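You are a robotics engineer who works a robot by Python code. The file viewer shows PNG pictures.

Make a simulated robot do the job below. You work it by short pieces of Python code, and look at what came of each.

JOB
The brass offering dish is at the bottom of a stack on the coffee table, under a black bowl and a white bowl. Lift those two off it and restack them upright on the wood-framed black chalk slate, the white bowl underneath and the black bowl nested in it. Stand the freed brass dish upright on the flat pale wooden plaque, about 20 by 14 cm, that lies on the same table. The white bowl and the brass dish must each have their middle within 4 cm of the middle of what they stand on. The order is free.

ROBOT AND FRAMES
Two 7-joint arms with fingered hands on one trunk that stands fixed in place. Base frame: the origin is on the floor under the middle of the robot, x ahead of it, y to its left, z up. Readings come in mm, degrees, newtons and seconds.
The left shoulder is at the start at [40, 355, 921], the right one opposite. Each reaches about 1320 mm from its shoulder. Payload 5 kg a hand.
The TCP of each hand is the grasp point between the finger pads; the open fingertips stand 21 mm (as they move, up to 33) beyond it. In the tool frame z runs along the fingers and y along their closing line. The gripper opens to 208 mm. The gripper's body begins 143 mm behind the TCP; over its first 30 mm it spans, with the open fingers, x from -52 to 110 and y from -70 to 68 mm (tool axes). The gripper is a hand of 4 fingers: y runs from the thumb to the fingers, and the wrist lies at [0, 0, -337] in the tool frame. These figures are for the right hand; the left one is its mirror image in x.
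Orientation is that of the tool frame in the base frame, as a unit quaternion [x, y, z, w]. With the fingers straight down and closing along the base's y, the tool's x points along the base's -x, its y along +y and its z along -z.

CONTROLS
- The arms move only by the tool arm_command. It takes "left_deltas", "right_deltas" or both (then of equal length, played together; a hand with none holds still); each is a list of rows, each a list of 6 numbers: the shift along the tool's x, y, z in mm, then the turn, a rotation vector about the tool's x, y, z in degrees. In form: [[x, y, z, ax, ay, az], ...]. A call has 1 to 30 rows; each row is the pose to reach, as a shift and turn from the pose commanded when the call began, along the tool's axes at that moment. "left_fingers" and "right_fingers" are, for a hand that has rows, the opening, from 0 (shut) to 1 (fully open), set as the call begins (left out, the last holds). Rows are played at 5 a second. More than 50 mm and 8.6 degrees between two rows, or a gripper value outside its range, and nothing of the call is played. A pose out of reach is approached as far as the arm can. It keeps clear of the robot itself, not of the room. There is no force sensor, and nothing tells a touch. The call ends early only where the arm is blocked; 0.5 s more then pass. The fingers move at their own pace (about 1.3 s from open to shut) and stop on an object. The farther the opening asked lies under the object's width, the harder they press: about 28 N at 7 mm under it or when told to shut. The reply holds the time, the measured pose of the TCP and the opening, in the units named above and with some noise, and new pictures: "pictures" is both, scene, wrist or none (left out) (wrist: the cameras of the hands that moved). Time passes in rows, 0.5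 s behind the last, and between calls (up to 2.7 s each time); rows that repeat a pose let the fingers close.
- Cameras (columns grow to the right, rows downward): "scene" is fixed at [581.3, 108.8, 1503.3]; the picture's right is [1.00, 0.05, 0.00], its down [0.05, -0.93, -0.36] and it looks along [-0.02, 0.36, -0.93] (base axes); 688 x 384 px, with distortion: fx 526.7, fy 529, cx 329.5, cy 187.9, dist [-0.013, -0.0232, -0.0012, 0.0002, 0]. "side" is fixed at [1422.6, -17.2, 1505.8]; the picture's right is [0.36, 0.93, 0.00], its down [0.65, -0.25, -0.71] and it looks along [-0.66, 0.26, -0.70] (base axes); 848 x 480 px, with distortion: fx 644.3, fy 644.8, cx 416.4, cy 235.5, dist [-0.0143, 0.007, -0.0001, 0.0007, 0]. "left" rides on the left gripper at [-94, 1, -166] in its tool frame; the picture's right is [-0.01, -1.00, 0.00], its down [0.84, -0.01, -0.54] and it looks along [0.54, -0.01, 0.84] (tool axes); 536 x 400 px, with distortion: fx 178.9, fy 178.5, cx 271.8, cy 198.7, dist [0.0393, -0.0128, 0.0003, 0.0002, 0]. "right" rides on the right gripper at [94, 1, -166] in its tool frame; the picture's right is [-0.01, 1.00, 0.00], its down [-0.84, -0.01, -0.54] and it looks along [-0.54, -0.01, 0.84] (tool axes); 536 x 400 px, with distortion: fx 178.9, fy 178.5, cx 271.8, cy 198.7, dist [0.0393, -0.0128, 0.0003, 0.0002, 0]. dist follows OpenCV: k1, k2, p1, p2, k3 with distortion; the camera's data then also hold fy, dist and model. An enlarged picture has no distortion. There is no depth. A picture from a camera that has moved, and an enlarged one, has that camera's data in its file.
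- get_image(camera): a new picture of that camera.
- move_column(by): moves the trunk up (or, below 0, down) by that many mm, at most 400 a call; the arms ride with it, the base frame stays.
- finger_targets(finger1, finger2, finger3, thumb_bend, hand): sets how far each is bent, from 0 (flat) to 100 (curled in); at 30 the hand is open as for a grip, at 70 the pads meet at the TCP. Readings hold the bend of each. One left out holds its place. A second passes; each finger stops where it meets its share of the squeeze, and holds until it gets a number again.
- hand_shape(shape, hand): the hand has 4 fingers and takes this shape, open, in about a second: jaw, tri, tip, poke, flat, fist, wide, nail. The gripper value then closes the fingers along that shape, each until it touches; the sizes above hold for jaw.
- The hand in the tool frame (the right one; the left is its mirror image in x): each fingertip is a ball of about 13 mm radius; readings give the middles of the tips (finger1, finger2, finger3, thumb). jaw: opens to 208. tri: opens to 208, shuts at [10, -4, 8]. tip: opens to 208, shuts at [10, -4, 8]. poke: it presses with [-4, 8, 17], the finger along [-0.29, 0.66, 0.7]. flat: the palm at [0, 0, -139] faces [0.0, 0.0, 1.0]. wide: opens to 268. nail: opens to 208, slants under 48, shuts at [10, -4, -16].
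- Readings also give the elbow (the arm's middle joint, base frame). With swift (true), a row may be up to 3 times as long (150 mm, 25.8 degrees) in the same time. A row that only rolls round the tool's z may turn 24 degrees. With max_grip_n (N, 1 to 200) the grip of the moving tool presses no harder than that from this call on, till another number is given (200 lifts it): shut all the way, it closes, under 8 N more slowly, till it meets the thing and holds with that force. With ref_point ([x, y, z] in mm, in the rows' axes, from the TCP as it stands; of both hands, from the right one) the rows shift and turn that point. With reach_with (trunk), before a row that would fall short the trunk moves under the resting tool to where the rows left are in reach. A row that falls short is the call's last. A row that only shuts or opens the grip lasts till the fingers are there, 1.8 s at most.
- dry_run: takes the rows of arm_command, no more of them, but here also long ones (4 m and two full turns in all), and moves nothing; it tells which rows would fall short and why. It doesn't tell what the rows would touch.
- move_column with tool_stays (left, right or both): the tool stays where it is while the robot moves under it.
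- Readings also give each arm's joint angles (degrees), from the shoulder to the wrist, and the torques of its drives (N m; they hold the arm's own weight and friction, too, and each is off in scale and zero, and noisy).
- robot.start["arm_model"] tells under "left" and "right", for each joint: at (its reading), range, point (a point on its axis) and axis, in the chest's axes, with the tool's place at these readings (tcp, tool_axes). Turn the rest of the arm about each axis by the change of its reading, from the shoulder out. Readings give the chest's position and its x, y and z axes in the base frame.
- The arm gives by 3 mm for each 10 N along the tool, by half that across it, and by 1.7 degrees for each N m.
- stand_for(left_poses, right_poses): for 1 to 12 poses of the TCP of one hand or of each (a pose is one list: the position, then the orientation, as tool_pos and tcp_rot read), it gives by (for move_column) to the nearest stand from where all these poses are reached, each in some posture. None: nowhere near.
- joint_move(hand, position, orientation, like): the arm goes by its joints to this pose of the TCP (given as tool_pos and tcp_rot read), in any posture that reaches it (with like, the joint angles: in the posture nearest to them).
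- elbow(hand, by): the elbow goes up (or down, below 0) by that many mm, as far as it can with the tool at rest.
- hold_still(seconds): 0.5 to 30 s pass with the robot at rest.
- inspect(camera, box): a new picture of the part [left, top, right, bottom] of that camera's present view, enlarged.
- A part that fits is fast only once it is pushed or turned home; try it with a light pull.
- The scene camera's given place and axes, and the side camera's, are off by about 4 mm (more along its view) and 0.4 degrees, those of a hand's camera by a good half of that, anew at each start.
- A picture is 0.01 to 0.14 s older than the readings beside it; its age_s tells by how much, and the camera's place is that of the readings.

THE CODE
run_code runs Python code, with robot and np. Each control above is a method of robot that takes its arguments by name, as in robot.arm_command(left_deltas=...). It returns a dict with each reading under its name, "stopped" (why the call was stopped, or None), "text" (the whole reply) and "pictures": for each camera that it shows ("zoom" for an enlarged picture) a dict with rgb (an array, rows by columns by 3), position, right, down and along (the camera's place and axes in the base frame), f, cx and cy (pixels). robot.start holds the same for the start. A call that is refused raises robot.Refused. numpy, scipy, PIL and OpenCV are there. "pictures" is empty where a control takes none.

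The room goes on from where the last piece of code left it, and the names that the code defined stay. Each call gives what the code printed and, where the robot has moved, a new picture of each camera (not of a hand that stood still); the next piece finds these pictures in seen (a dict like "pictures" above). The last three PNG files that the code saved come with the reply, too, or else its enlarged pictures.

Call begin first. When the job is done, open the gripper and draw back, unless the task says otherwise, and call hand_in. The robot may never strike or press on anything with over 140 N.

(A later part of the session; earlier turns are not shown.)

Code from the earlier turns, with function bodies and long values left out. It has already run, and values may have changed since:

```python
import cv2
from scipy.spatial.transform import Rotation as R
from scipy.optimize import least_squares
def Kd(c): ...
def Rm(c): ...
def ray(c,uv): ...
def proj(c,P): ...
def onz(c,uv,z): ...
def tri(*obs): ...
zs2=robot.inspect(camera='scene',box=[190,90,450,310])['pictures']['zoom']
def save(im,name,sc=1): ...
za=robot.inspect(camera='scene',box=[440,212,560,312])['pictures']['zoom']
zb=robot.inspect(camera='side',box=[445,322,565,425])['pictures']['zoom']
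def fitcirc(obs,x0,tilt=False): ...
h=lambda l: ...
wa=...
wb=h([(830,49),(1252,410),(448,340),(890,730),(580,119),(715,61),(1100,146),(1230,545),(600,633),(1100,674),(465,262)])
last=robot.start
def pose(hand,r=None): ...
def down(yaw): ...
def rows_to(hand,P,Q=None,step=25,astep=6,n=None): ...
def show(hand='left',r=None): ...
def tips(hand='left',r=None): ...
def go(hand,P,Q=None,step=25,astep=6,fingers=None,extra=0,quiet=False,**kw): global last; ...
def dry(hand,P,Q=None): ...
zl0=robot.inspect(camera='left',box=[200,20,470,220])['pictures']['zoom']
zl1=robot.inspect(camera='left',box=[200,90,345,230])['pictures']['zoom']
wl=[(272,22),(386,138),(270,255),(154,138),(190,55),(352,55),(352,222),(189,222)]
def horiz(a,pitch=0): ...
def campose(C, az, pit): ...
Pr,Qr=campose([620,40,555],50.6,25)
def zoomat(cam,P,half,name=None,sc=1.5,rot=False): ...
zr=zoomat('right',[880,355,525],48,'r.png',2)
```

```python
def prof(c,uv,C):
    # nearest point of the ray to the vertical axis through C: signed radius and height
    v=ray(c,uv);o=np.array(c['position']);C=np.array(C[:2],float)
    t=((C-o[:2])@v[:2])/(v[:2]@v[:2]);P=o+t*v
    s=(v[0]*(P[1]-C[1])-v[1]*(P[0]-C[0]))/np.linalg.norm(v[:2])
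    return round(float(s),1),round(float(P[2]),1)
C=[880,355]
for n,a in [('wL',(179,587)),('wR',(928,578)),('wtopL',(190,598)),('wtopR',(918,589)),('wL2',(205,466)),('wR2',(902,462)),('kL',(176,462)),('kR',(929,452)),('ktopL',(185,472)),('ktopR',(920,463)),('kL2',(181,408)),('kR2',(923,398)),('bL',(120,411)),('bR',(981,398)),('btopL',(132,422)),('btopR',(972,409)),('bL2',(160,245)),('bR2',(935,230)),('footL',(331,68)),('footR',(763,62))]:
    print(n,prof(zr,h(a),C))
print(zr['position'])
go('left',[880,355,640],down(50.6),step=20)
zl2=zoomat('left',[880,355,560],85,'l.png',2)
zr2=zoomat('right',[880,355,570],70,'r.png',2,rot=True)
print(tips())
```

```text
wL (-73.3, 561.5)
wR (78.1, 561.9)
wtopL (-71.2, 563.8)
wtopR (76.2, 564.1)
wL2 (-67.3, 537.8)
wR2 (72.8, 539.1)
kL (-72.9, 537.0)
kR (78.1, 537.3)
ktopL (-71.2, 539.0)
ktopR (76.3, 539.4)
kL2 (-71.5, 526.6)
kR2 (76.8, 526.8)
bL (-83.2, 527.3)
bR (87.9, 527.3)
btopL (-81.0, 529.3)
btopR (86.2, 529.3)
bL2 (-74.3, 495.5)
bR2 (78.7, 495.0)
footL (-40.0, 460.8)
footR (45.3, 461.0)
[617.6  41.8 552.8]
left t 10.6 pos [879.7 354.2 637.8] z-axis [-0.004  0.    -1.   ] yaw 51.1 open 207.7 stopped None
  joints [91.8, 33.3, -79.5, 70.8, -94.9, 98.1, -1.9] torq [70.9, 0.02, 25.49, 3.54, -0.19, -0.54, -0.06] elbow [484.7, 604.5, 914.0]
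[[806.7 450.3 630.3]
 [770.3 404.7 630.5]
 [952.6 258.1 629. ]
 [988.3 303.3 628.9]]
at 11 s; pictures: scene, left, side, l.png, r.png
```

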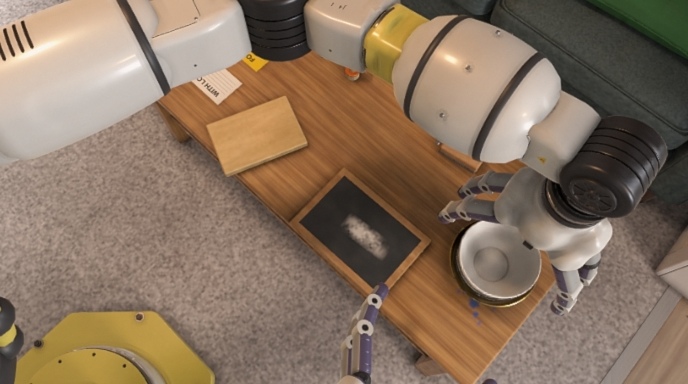

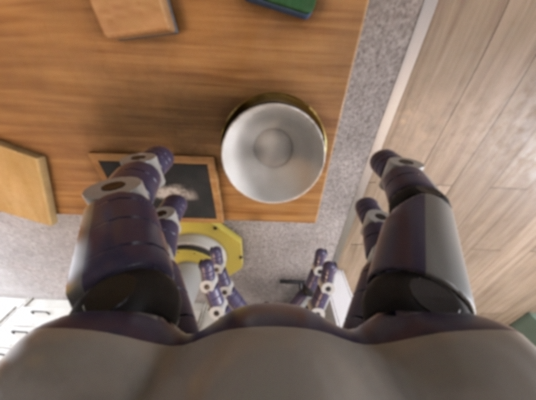

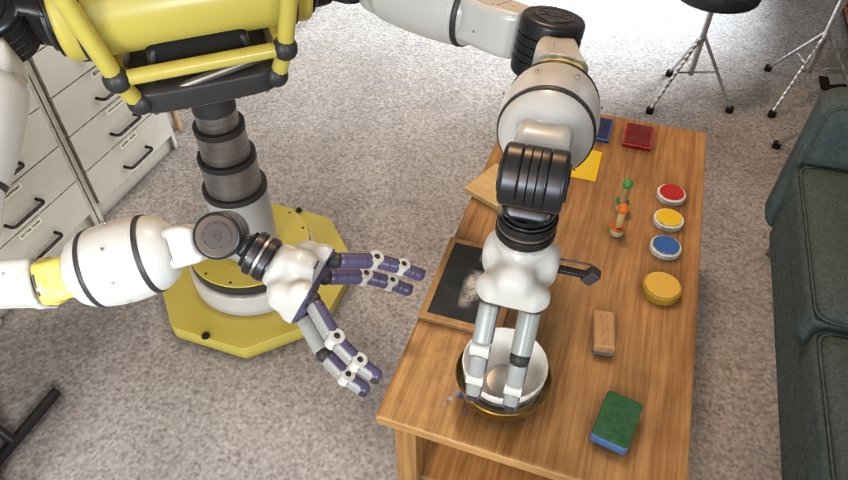

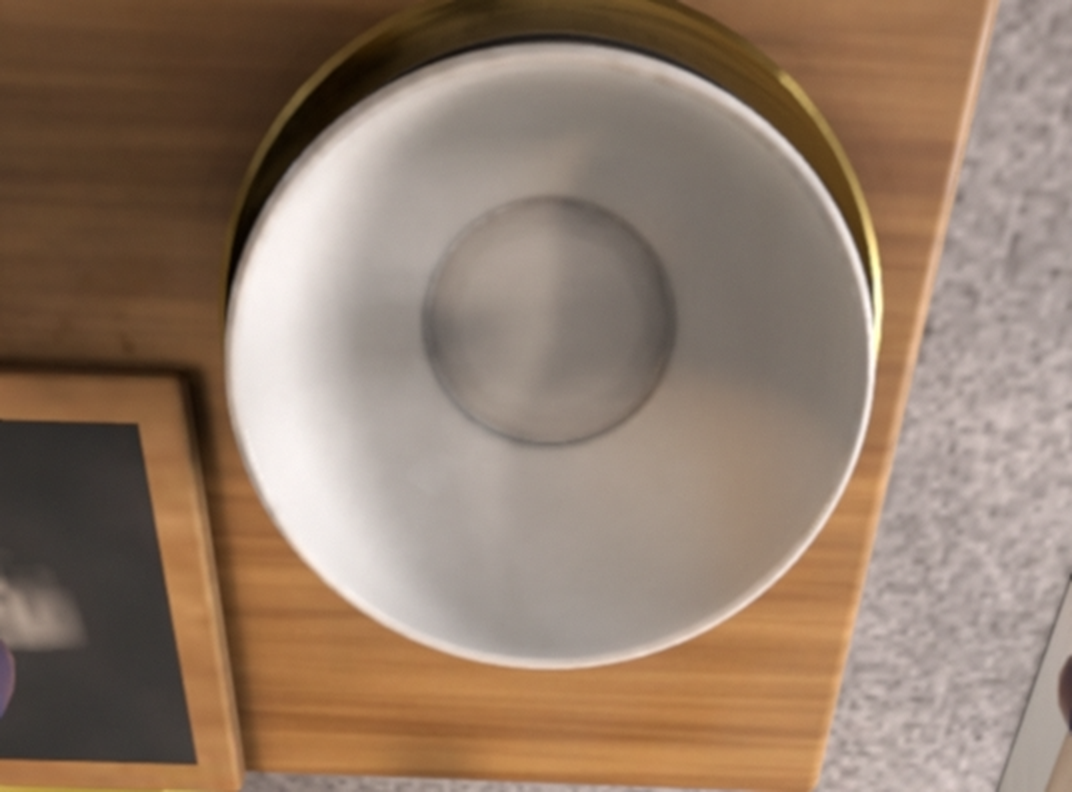

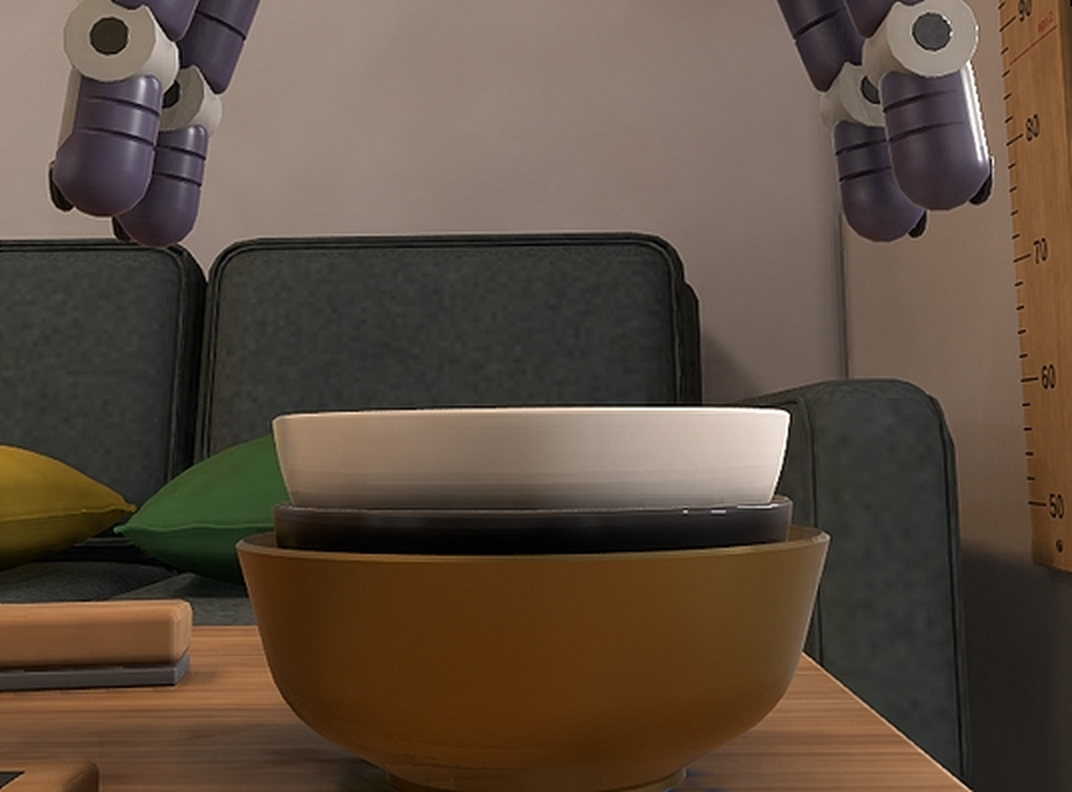

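```python
wl2=h([(550,41),(875,360),(550,669),(225,360),(320,137),(780,134),(780,580),(320,578)])
def fitz(c,uv,z):
    P=onz(c,np.array(uv,float),z)[:,:2]
    s=least_squares(lambda p:np.linalg.norm(P-p[:2],axis=1)-p[2],[*P.mean(0),70])
    return s.x.round(1),s.fun.round(1)
print(fitz(zl2,wl2,562.5))
def grip(hand,val,n=1,**kw):
    global last
    last=robot.arm_command(**{hand+'_deltas':[[0]*6]*n,hand+'_fingers':val},**kw)
    show(hand);print(' tips',last[hand+'_fingertips'],'bend',last[hand+'_bend'])
grip('left',0.67)
zr3=zoomat('right',[880,355,590],70,'r.png',2,rot=True)
print(tips())
tp=proj(zr3,tips());im=zr3['rgb'].copy()
for u,v in tp: cv2.circle(im,(int(round(u)),int(round(v))),2,(255,255,0),-1)
save(im[::-1,::-1].copy(),'r.png',2)
grip('left',0.8)
```

```text
(array([881.2, 352.6,  72.2]), array([ 0.2, -0.2, -0.3,  0.2, -0.2, -0.2,  0.4,  0. ]))
left t 12.5 pos [879.7 354.1 638. ] z-axis [-0.003 -0.004 -1.   ] yaw 50.8 open 134.6 stopped None
  joints [91.8, 33.3, -79.5, 70.8, -94.9, 98.0, -2.1] torq [71.27, 0.14, 24.1, 2.56, -0.33, -0.49, 0.02] elbow [484.7, 604.5, 914.0]
 tips [[-27.9, 82.1, 9.2], [29.2, 81.8, 8.7], [28.7, -81.0, 8.9], [-29.3, -81.0, 7.6]] bend [44.0, 44.0, 44.0, 45.0]
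[[833.7 427.6 628.7]
 [797.8 383.1 629.4]
 [924.3 280.7 629.2]
 [961.  325.6 630.3]]
left t 13.4 pos [879.7 354.1 638. ] z-axis [-0.003 -0.004 -1.   ] yaw 50.8 open 164.0 stopped None
  joints [91.8, 33.3, -79.5, 70.8, -94.9, 98.0, -2.1] torq [71.99, 0.15, 24.84, 4.13, -0.34, -0.57, -0.03] elbow [484.7, 604.5, 914.0]
 tips [[-29.1, 95.0, 9.1], [28.9, 95.1, 9.1], [29.2, -95.5, 8.8], [-29.2, -96.4, 9.8]] bend [38.0, 38.0, 38.0, 39.0]
at 13 s; pictures: scene, left, side, r.png
```

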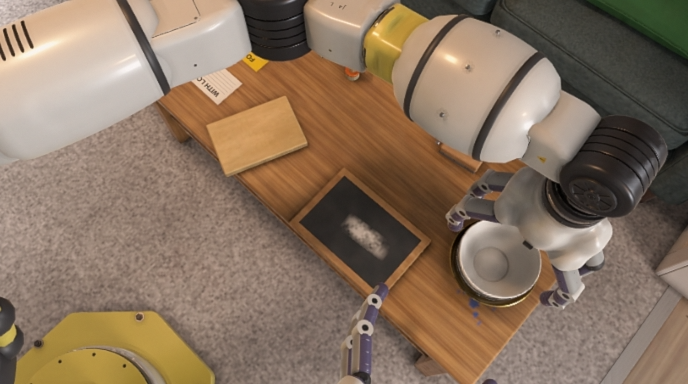

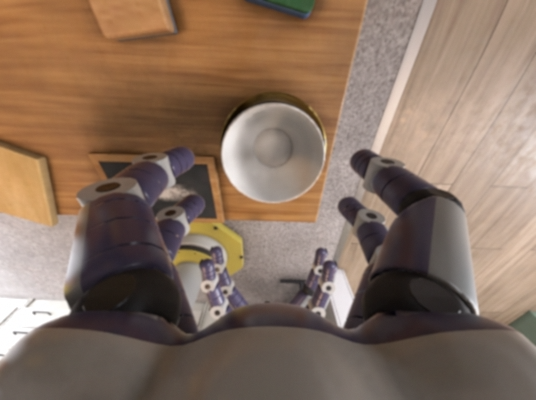

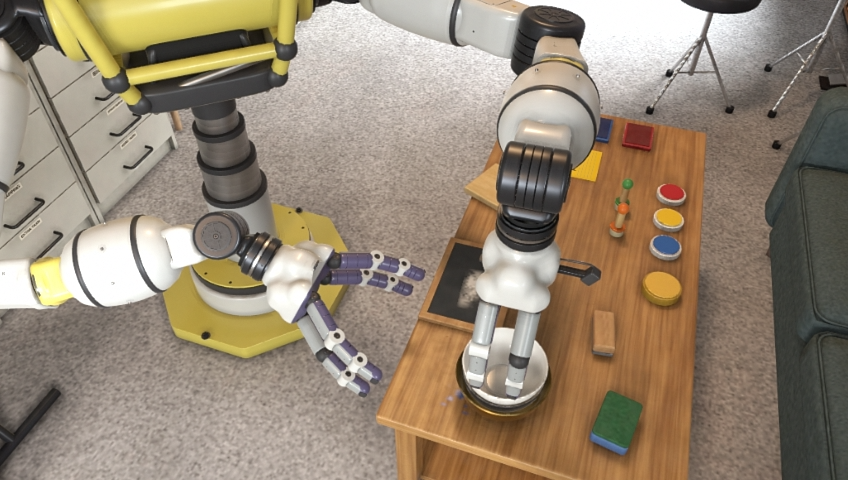

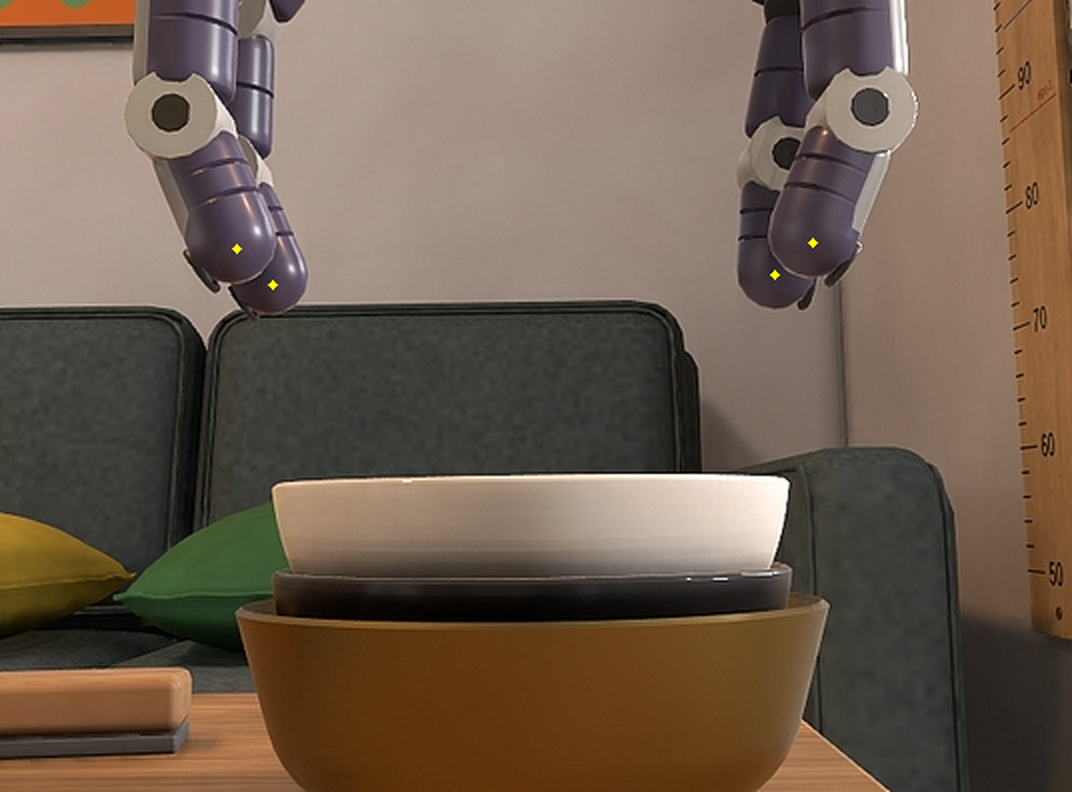

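```python
go('left',[879.5,354,572],down(50.6),step=12,extra=1)
def look(P=[880,355,545],half=60,mark=True):
    global zr,zl
    zr=zoomat('right',P,half)
    im=zr['rgb'].copy()
    if mark:
        for u,v in proj(zr,tips()): cv2.circle(im,(int(round(u)),int(round(v))),1,(255,255,0),-1)
    save(im[::-1,::-1].copy(),'r.png',2)
    zl=robot.inspect(camera='left',box=[132,70,412,280])['pictures']['zoom']
    im=zl['rgb'].copy()
    if mark:
        for u,v in proj(zl,tips()): cv2.circle(im,(int(round(u)),int(round(v))),1,(255,255,0),-1)
    save(im,'l.png',2)
    print(tips())
look()
```

```text
left t 15.1 pos [880.2 355.  572.8] z-axis [ 0.002  0.001 -1.   ] yaw 50.9 open 164.0 stopped None
  joints [87.9, 33.7, -80.6, 71.4, -97.1, 93.7, -2.1] torq [70.25, 1.81, 24.3, 3.42, -0.45, -0.83, 0.07] elbow [481.1, 608.1, 882.0]
[[824.8 437.5 563.7]
 [788.2 392.5 563.6]
 [936.  272.1 564. ]
 [972.6 317.2 565.4]]
at 15 s; pictures: scene, left, side, r.png, l.png
```

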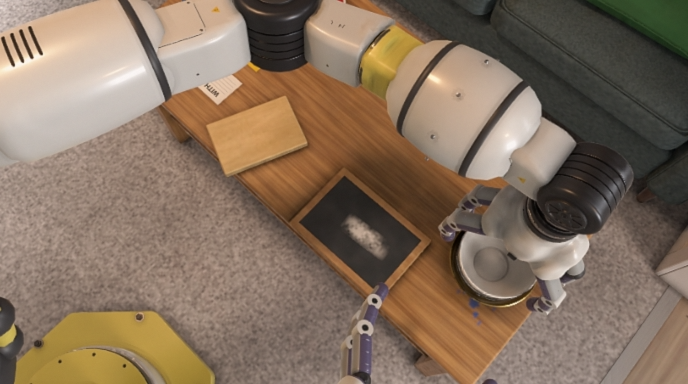

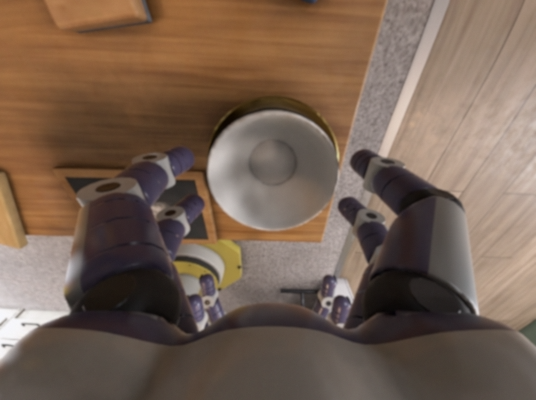

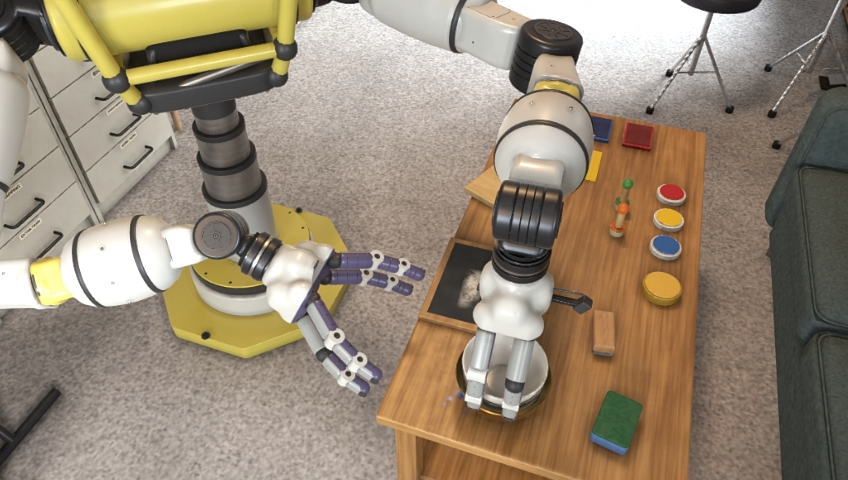

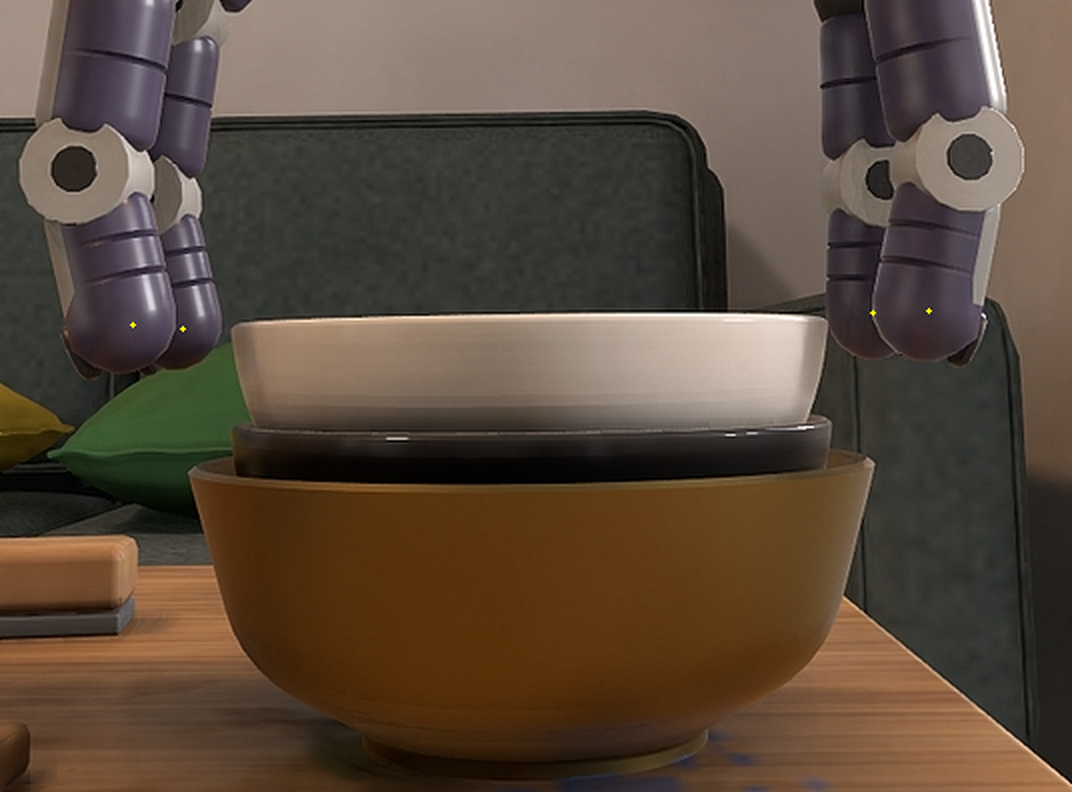

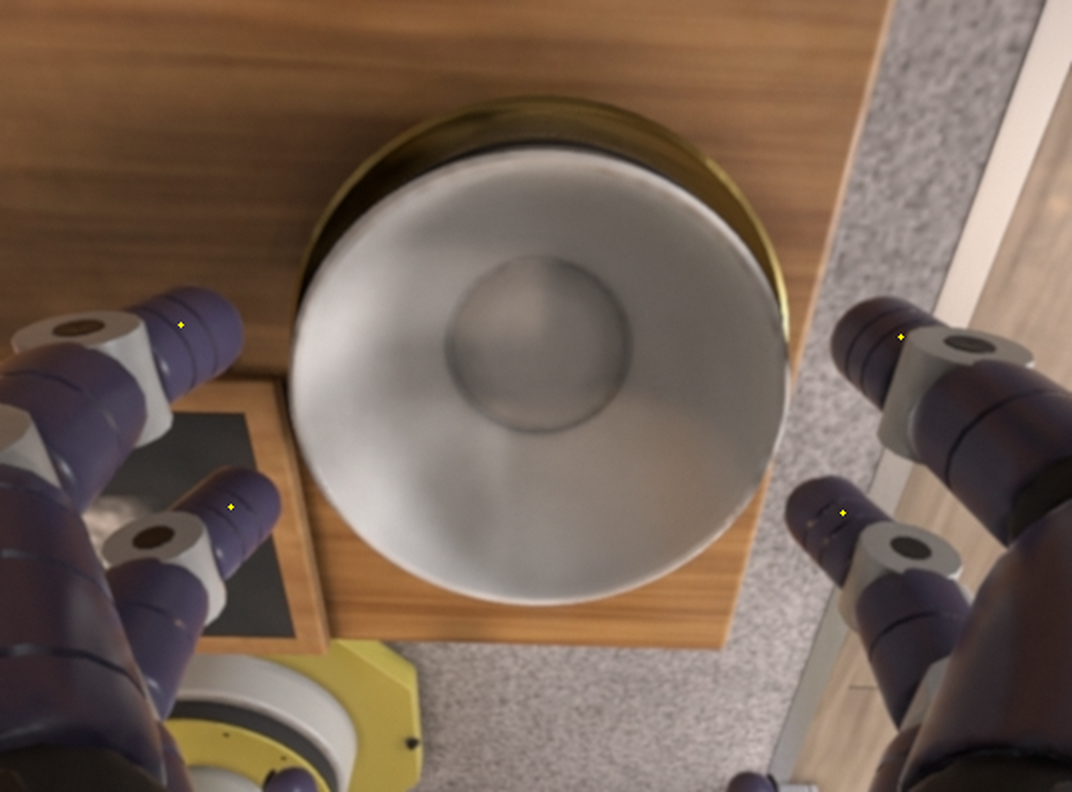

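```python
obs=h([(190,339),(238,510),(830,520),(884,348)])
p,q=pose('left')
T=p+q.apply([[-29,95.5,9],[29,95.5,9],[29,-95.5,9],[-29,-95.5,9]])
def shifted(c,d):
    c=dict(c);c['position']=np.array(c['position'])+Rm(c).T@np.array(d);return c
s=least_squares(lambda d:(proj(shifted(zl,d),T)-obs).ravel(),[0,0,0]);print(s.x.round(1),s.fun.round(1))
dL=s.x
wl3=h([(540,146),(789,385),(540,605),(290,385),(365,215),(718,215),(710,541),(370,540)])
for z in (560,562): print(z,fitz(shifted(zl,dL),wl3,z),fitz(shifted(zl2,dL),wl2,z),fitz(shifted(zl1,dL),wl,z))
```

```text
[ 0.4 -2.2 -7.1] [ 0.2 -0.1 -0.3  1.   0.6 -0.8 -0.5 -0.1]
560 (array([883.3, 357.1,  73.7]), array([ 0.4, -0.3,  0.9,  0.2, -0.1, -0. , -0.3, -0.8])) (array([883.3, 354.6,  74.4]), array([ 0.2, -0.2, -0.3,  0.2, -0.2, -0.2,  0.4,  0. ])) (array([883.5, 354.8,  74.7]), array([-0.2, -0.1, -0.4,  0.3, -0.2,  0.1,  0.4,  0. ]))
562 (array([883.9, 357.9,  72.9]), array([ 0.4, -0.3,  0.9,  0.2, -0.1, -0. , -0.3, -0.8])) (array([883.8, 355.2,  73.8]), array([ 0.2, -0.2, -0.3,  0.2, -0.2, -0.2,  0.4,  0. ])) (array([884. , 355.1,  74.3]), array([-0.2, -0.1, -0.4,  0.3, -0.2,  0.1,  0.4,  0. ]))
at 15 s; pictures: none, as the robot has not moved
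```

```python
go('left',[882,354.8,561],down(50.6),step=6,extra=1)
grip('left',0.0,n=1,max_grip_n=15)
last=robot.hold_still(seconds=0.6);show();print(last['left_fingertips'])
look()
```

```text
left t 15.9 pos [880.2 355.4 559.5] z-axis [ 0.002  0.001 -1.   ] yaw 50.4 open 164.0 stopped None
  joints [87.3, 33.5, -80.9, 71.0, -97.4, 92.9, -2.8] torq [71.61, 1.79, 25.56, 3.85, -0.48, -0.64, -0.01] elbow [482.1, 606.4, 874.4]
left t 18.0 pos [880.2 355.4 559.4] z-axis [ 0.004 -0.    -1.   ] yaw 50.4 open 127.3 stopped None
  joints [87.2, 33.6, -80.9, 71.1, -97.4, 92.9, -2.7] torq [72.63, 1.22, 25.77, 5.27, -0.39, -0.6, -0.03] elbow [480.6, 606.6, 874.8]
 tips [[-29.0, 75.4, 7.6], [29.6, 74.5, 8.1], [27.9, -76.0, 7.6], [-30.0, -78.1, 7.6]] bend [46.0, 46.0, 46.0, 45.0]
left t 18.6 pos [880.2 355.4 559.4] z-axis [ 0.004 -0.    -1.   ] yaw 50.4 open 126.4 stopped None
  joints [87.2, 33.6, -80.9, 71.2, -97.5, 92.8, -2.7] torq [72.95, 2.44, 25.75, 4.19, -0.25, -0.61, -0.08] elbow [480.6, 606.6, 874.8]
[[-29.0, 75.4, 7.6], [29.6, 74.5, 8.1], [27.9, -76.0, 7.6], [-30.0, -78.1, 7.6]]
[[840.6 425.8 551.6]
 [804.  380.1 551. ]
 [921.  285.5 552. ]
 [959.5 328.8 552.2]]
at 19 s; pictures: scene, left, side, r.png, l.png
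```

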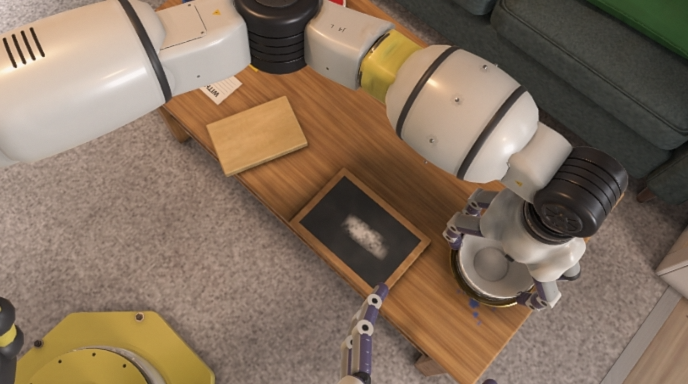

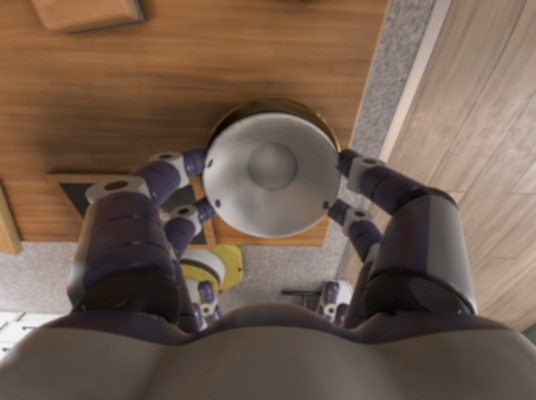

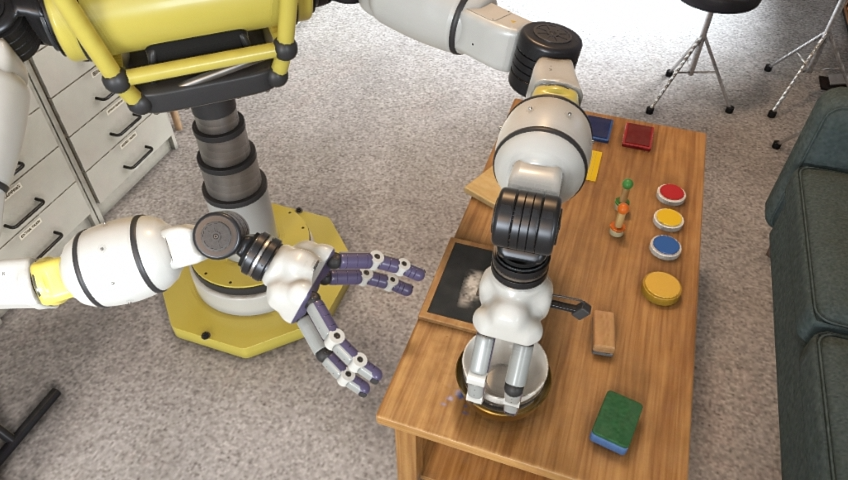

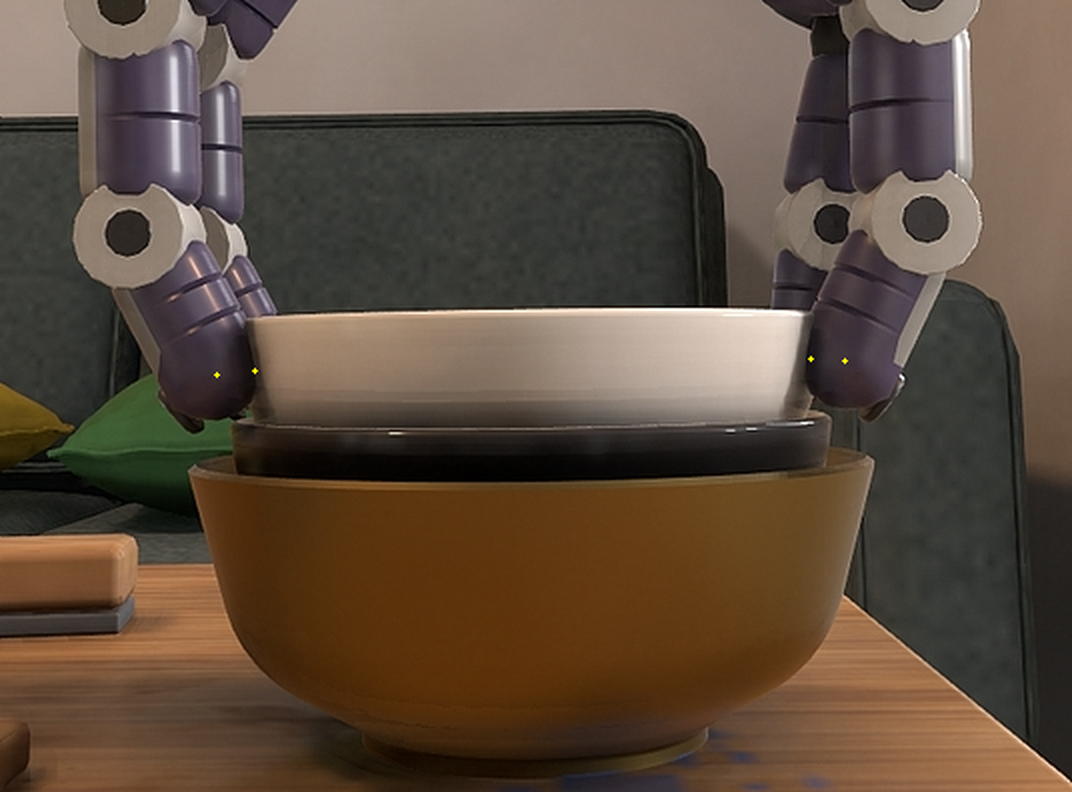

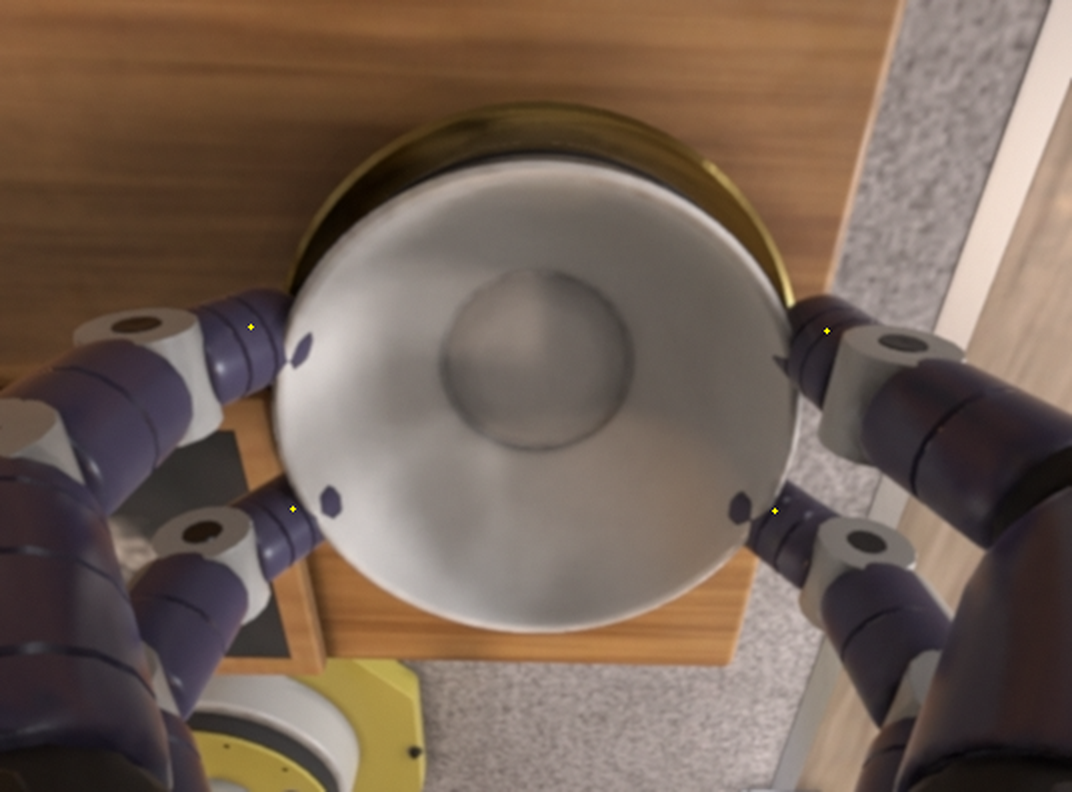

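```python
p,q=pose('left')
go('left',p+[0,0,20],None,step=5,extra=1)
look(mark=False)
```

```text
left t 19.8 pos [881.7 354.2 581. ] z-axis [ 0.004 -0.    -1.   ] yaw 50.4 open 126.4 stopped None
  joints [88.4, 33.5, -80.4, 71.1, -96.9, 94.2, -2.7] torq [73.61, 0.53, 26.65, 4.43, -0.11, -0.65, -0.04] elbow [484.4, 607.1, 888.9]
[[842.1 424.6 573.2]
 [805.5 378.9 572.6]
 [922.5 284.3 573.6]
 [961.  327.6 573.8]]
at 20 s; pictures: scene, left, side, r.png, l.png
```

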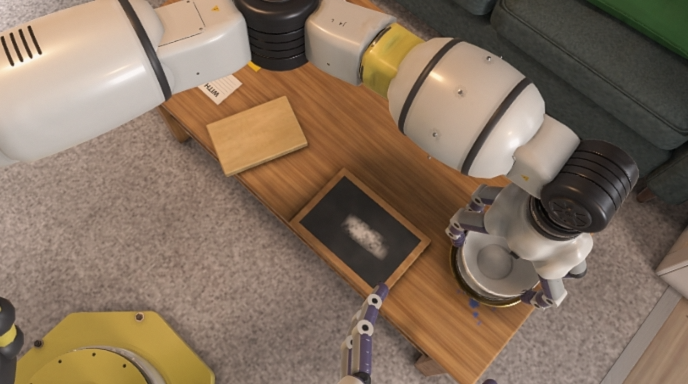

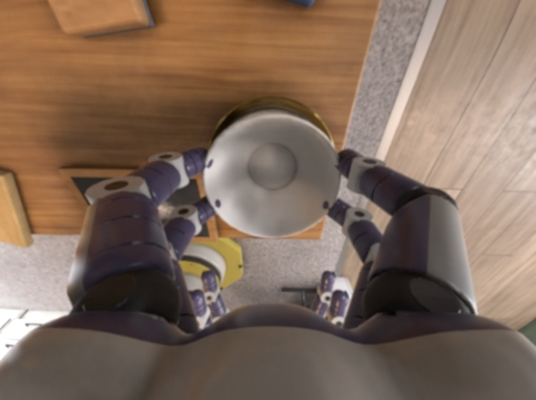

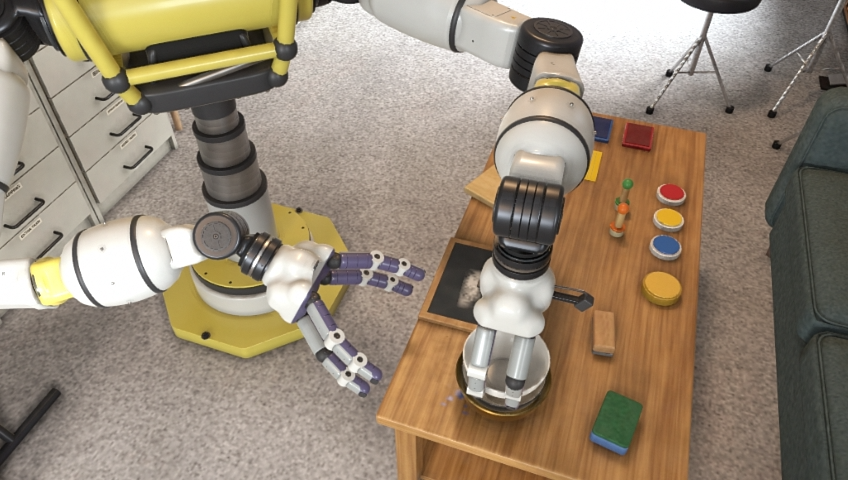

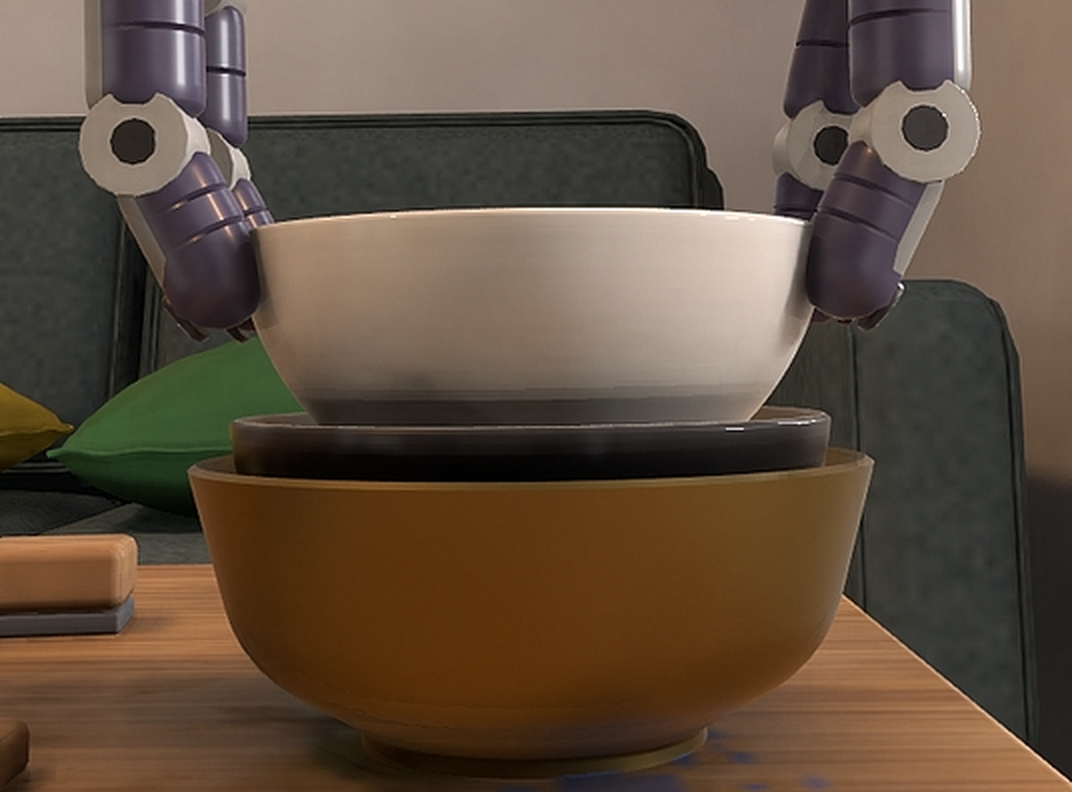

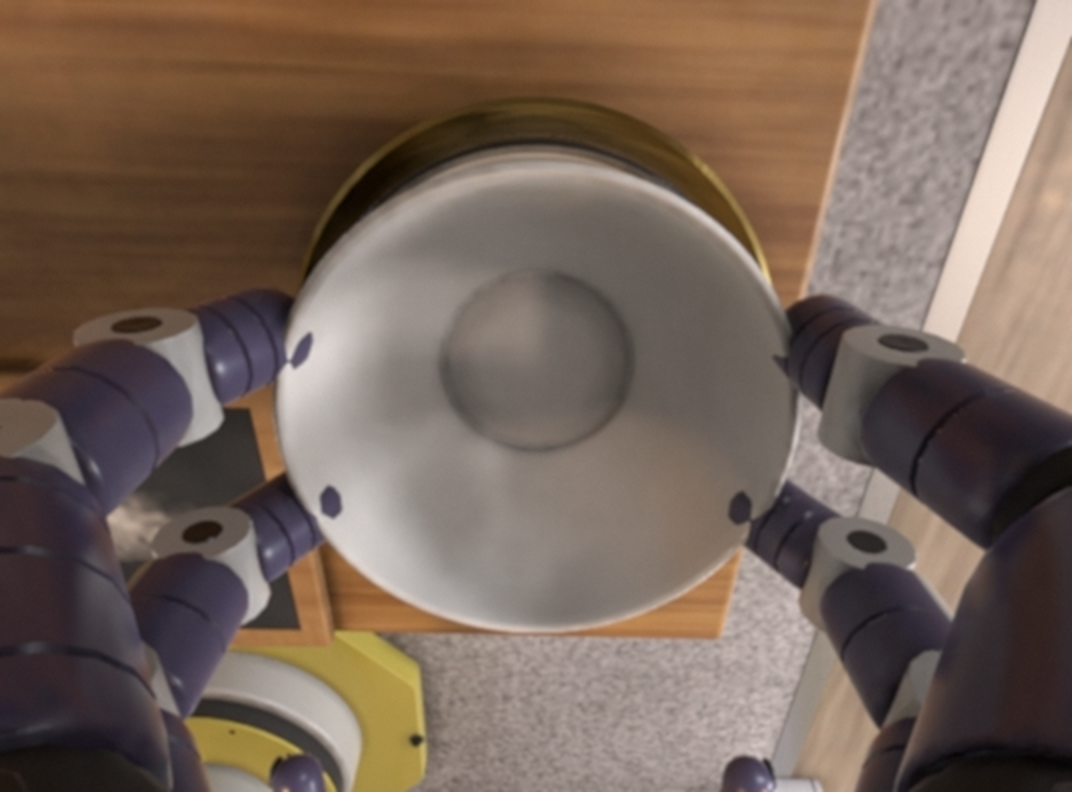

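```python
go('left',[881.5,354.5,635],None,step=10,extra=1)
look([880,355,575],mark=False)
zs=robot.inspect(camera='right',box=[320,70,536,160])['pictures']['zoom']
save(zs['rgb'][::-1,::-1].copy(),'s.png',2)
```

```text
left t 21.6 pos [881.2 354.5 634. ] z-axis [ 0.003 -0.001 -1.   ] yaw 50.4 open 126.4 stopped None
  joints [91.5, 33.2, -79.3, 70.7, -95.5, 97.7, -2.7] torq [74.4, -0.83, 26.31, 3.65, -0.04, -0.68, -0.05] elbow [483.9, 605.2, 910.7]
[[841.6 424.9 626.2]
 [804.9 379.2 625.7]
 [922.  284.6 626.6]
 [960.5 327.8 626.6]]
at 22 s; pictures: scene, left, side, r.png, l.png, s.png
```

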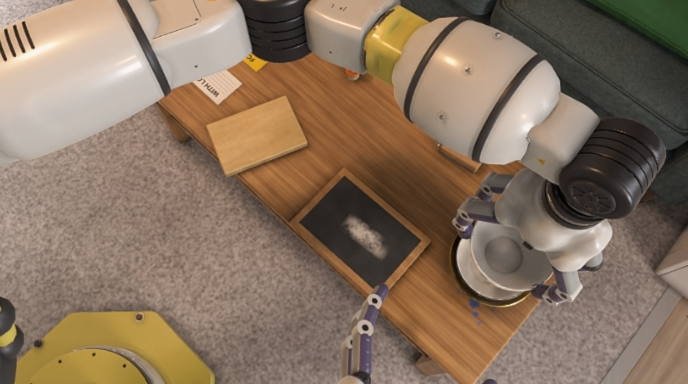

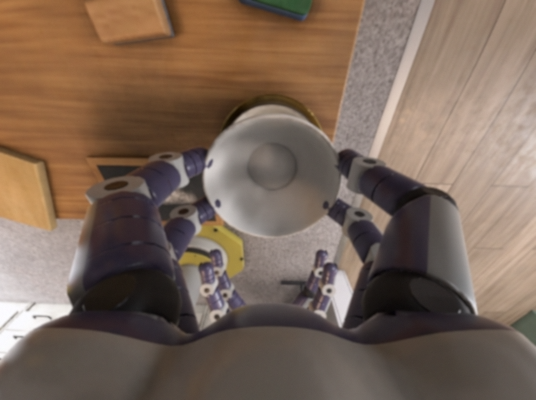

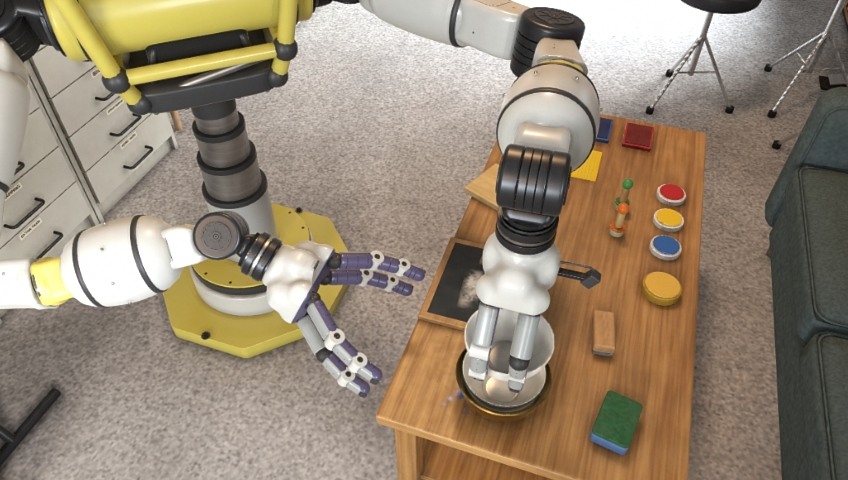

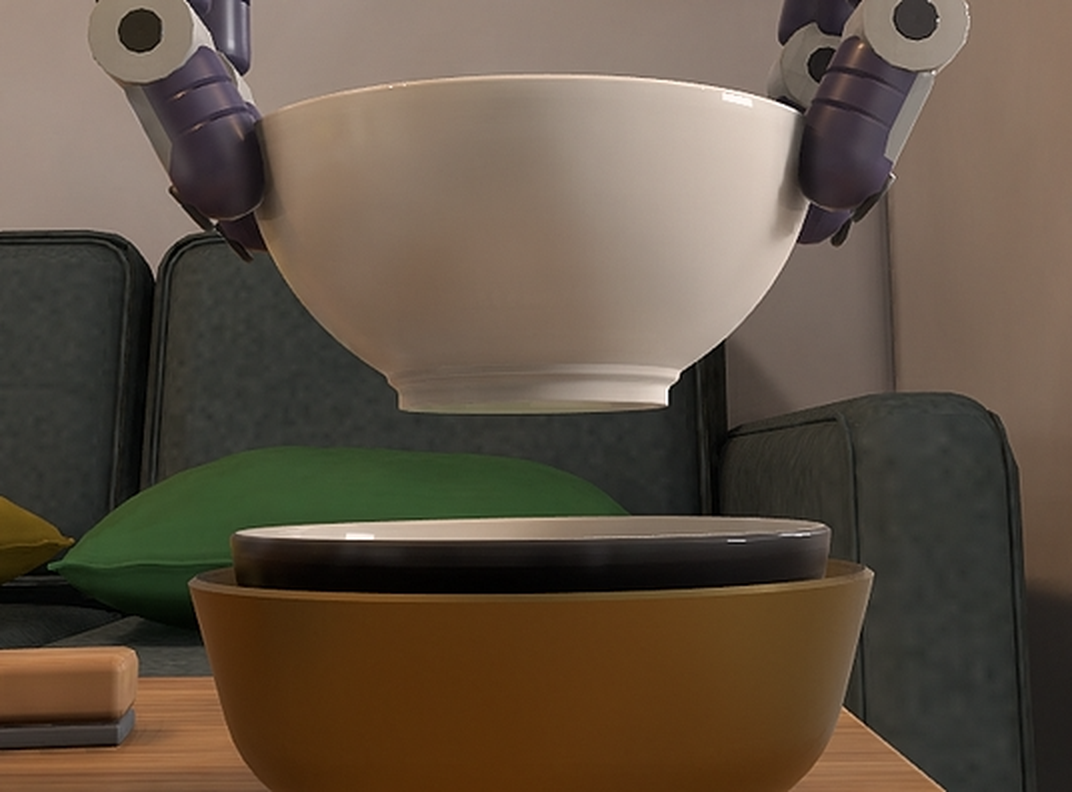

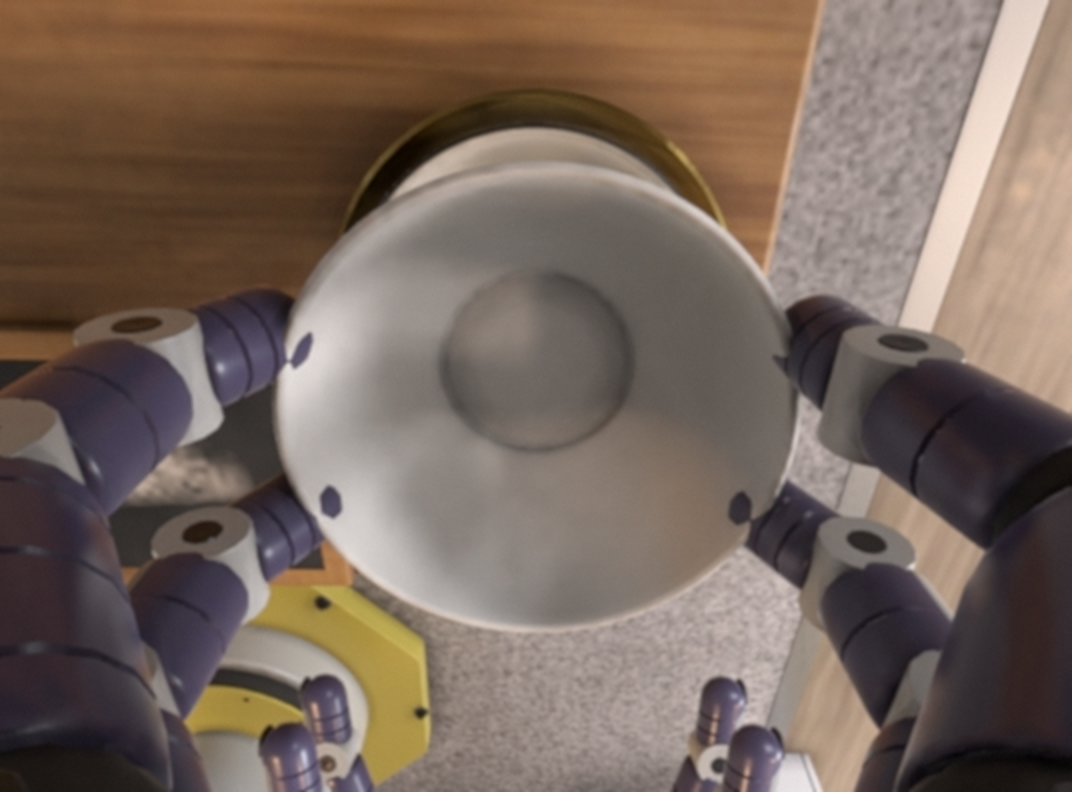

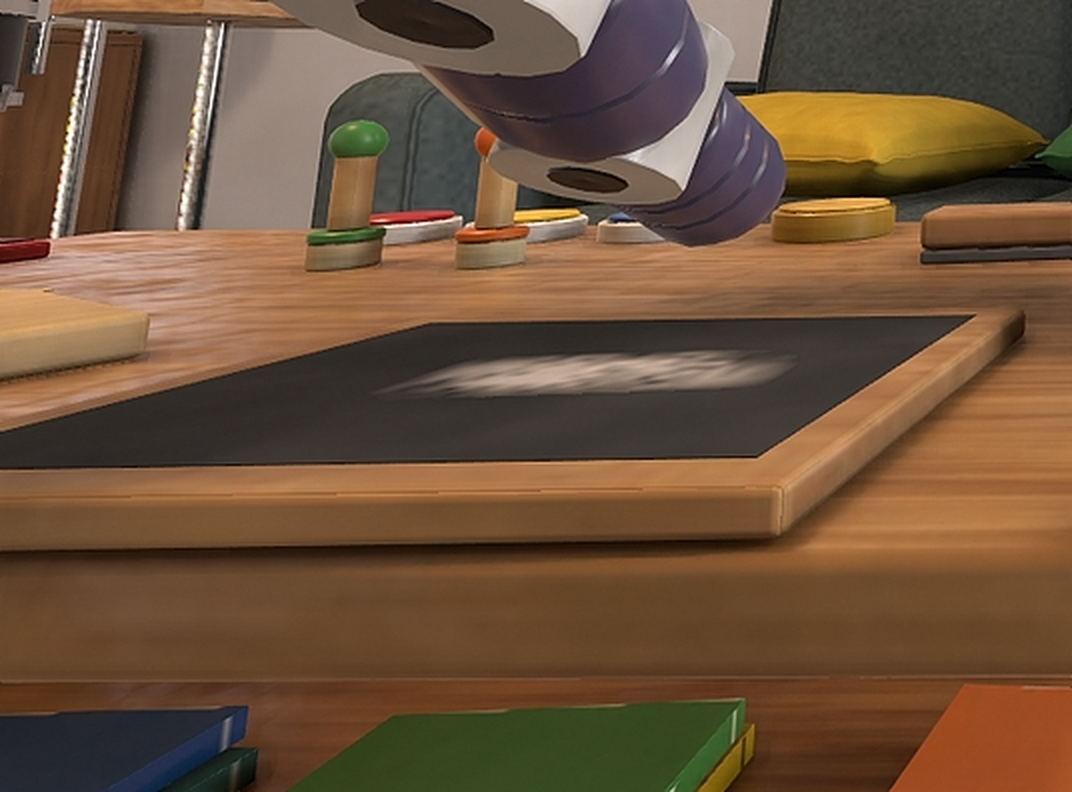

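```python
def hr(c,l):
    H,W=c['rgb'].shape[:2]
    return np.array([W-1,H-1])-h(l)
for a in [(398,408),(668,404),(230,540),(831,530)]: print(prof(zr,hr(zr,a),[882,354.5]))
zl0c=shifted(zl0,dL)
for n,a,b,c in [('sl3',(757,457),(476,210),(443,349)),('sl4',(976,315),(490,64),(522,262)),('sl2',(428,323),(266,155),(387,148))]:
    print(n,tri((zs,hr(zs,a)),(zl0c,b)),tri((zs,hr(zs,a)),(zs2,c)))
for zz in (474,):
    pts={n:onz(zl0c,a,zz).round(1) for n,a in [('sl1',(287,275)),('sl2',(266,155)),('sl3',(476,210)),('sl4',(490,64)),('pl1',(62,339)),('pl2',(156,343)),('pl3',(168,194)),('pl4',(49,189))]}
    print(np.mean([pts['sl%d'%i] for i in (1,2,3,4)],0),np.mean([pts['pl%d'%i] for i in (1,2,3,4)],0))
    print(onz(zs2,np.array([(306,229),(387,148),(443,349),(522,262)],float),zz).mean(0))
dry('left',[623,422,635],down(50.6))
```

```text
(35.8, 571.3)
(-34.1, 571.1)
(77.9, 539.0)
(-73.8, 538.8)
sl3 (array([663.2, 300.3, 473.8]), array([2., 2.])) (array([662.1, 296.1, 474.6]), array([1.5, 1.5]))
sl4 (array([751.4, 406.7, 474.5]), array([0.5, 0.5])) (array([751. , 401.6, 475.3]), array([1.8, 1.8]))
sl2 (array([589.7, 539.2, 475.8]), array([3.1, 3.1])) (array([588.7, 534.6, 476.4]), array([1.8, 1.8]))
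[628.6   419.375 474.   ] [397.35  623.275 474.   ]
[626.76718811 415.27280568 474.        ]
every row is in reach
left fingertips at the last pose, as now bent (base frame): [[584.0, 493.0, 629.0], [547.0, 448.0, 629.0], [663.0, 352.0, 628.0], [702.0, 396.0, 628.0]]
at 22 s; pictures: scene, side
```

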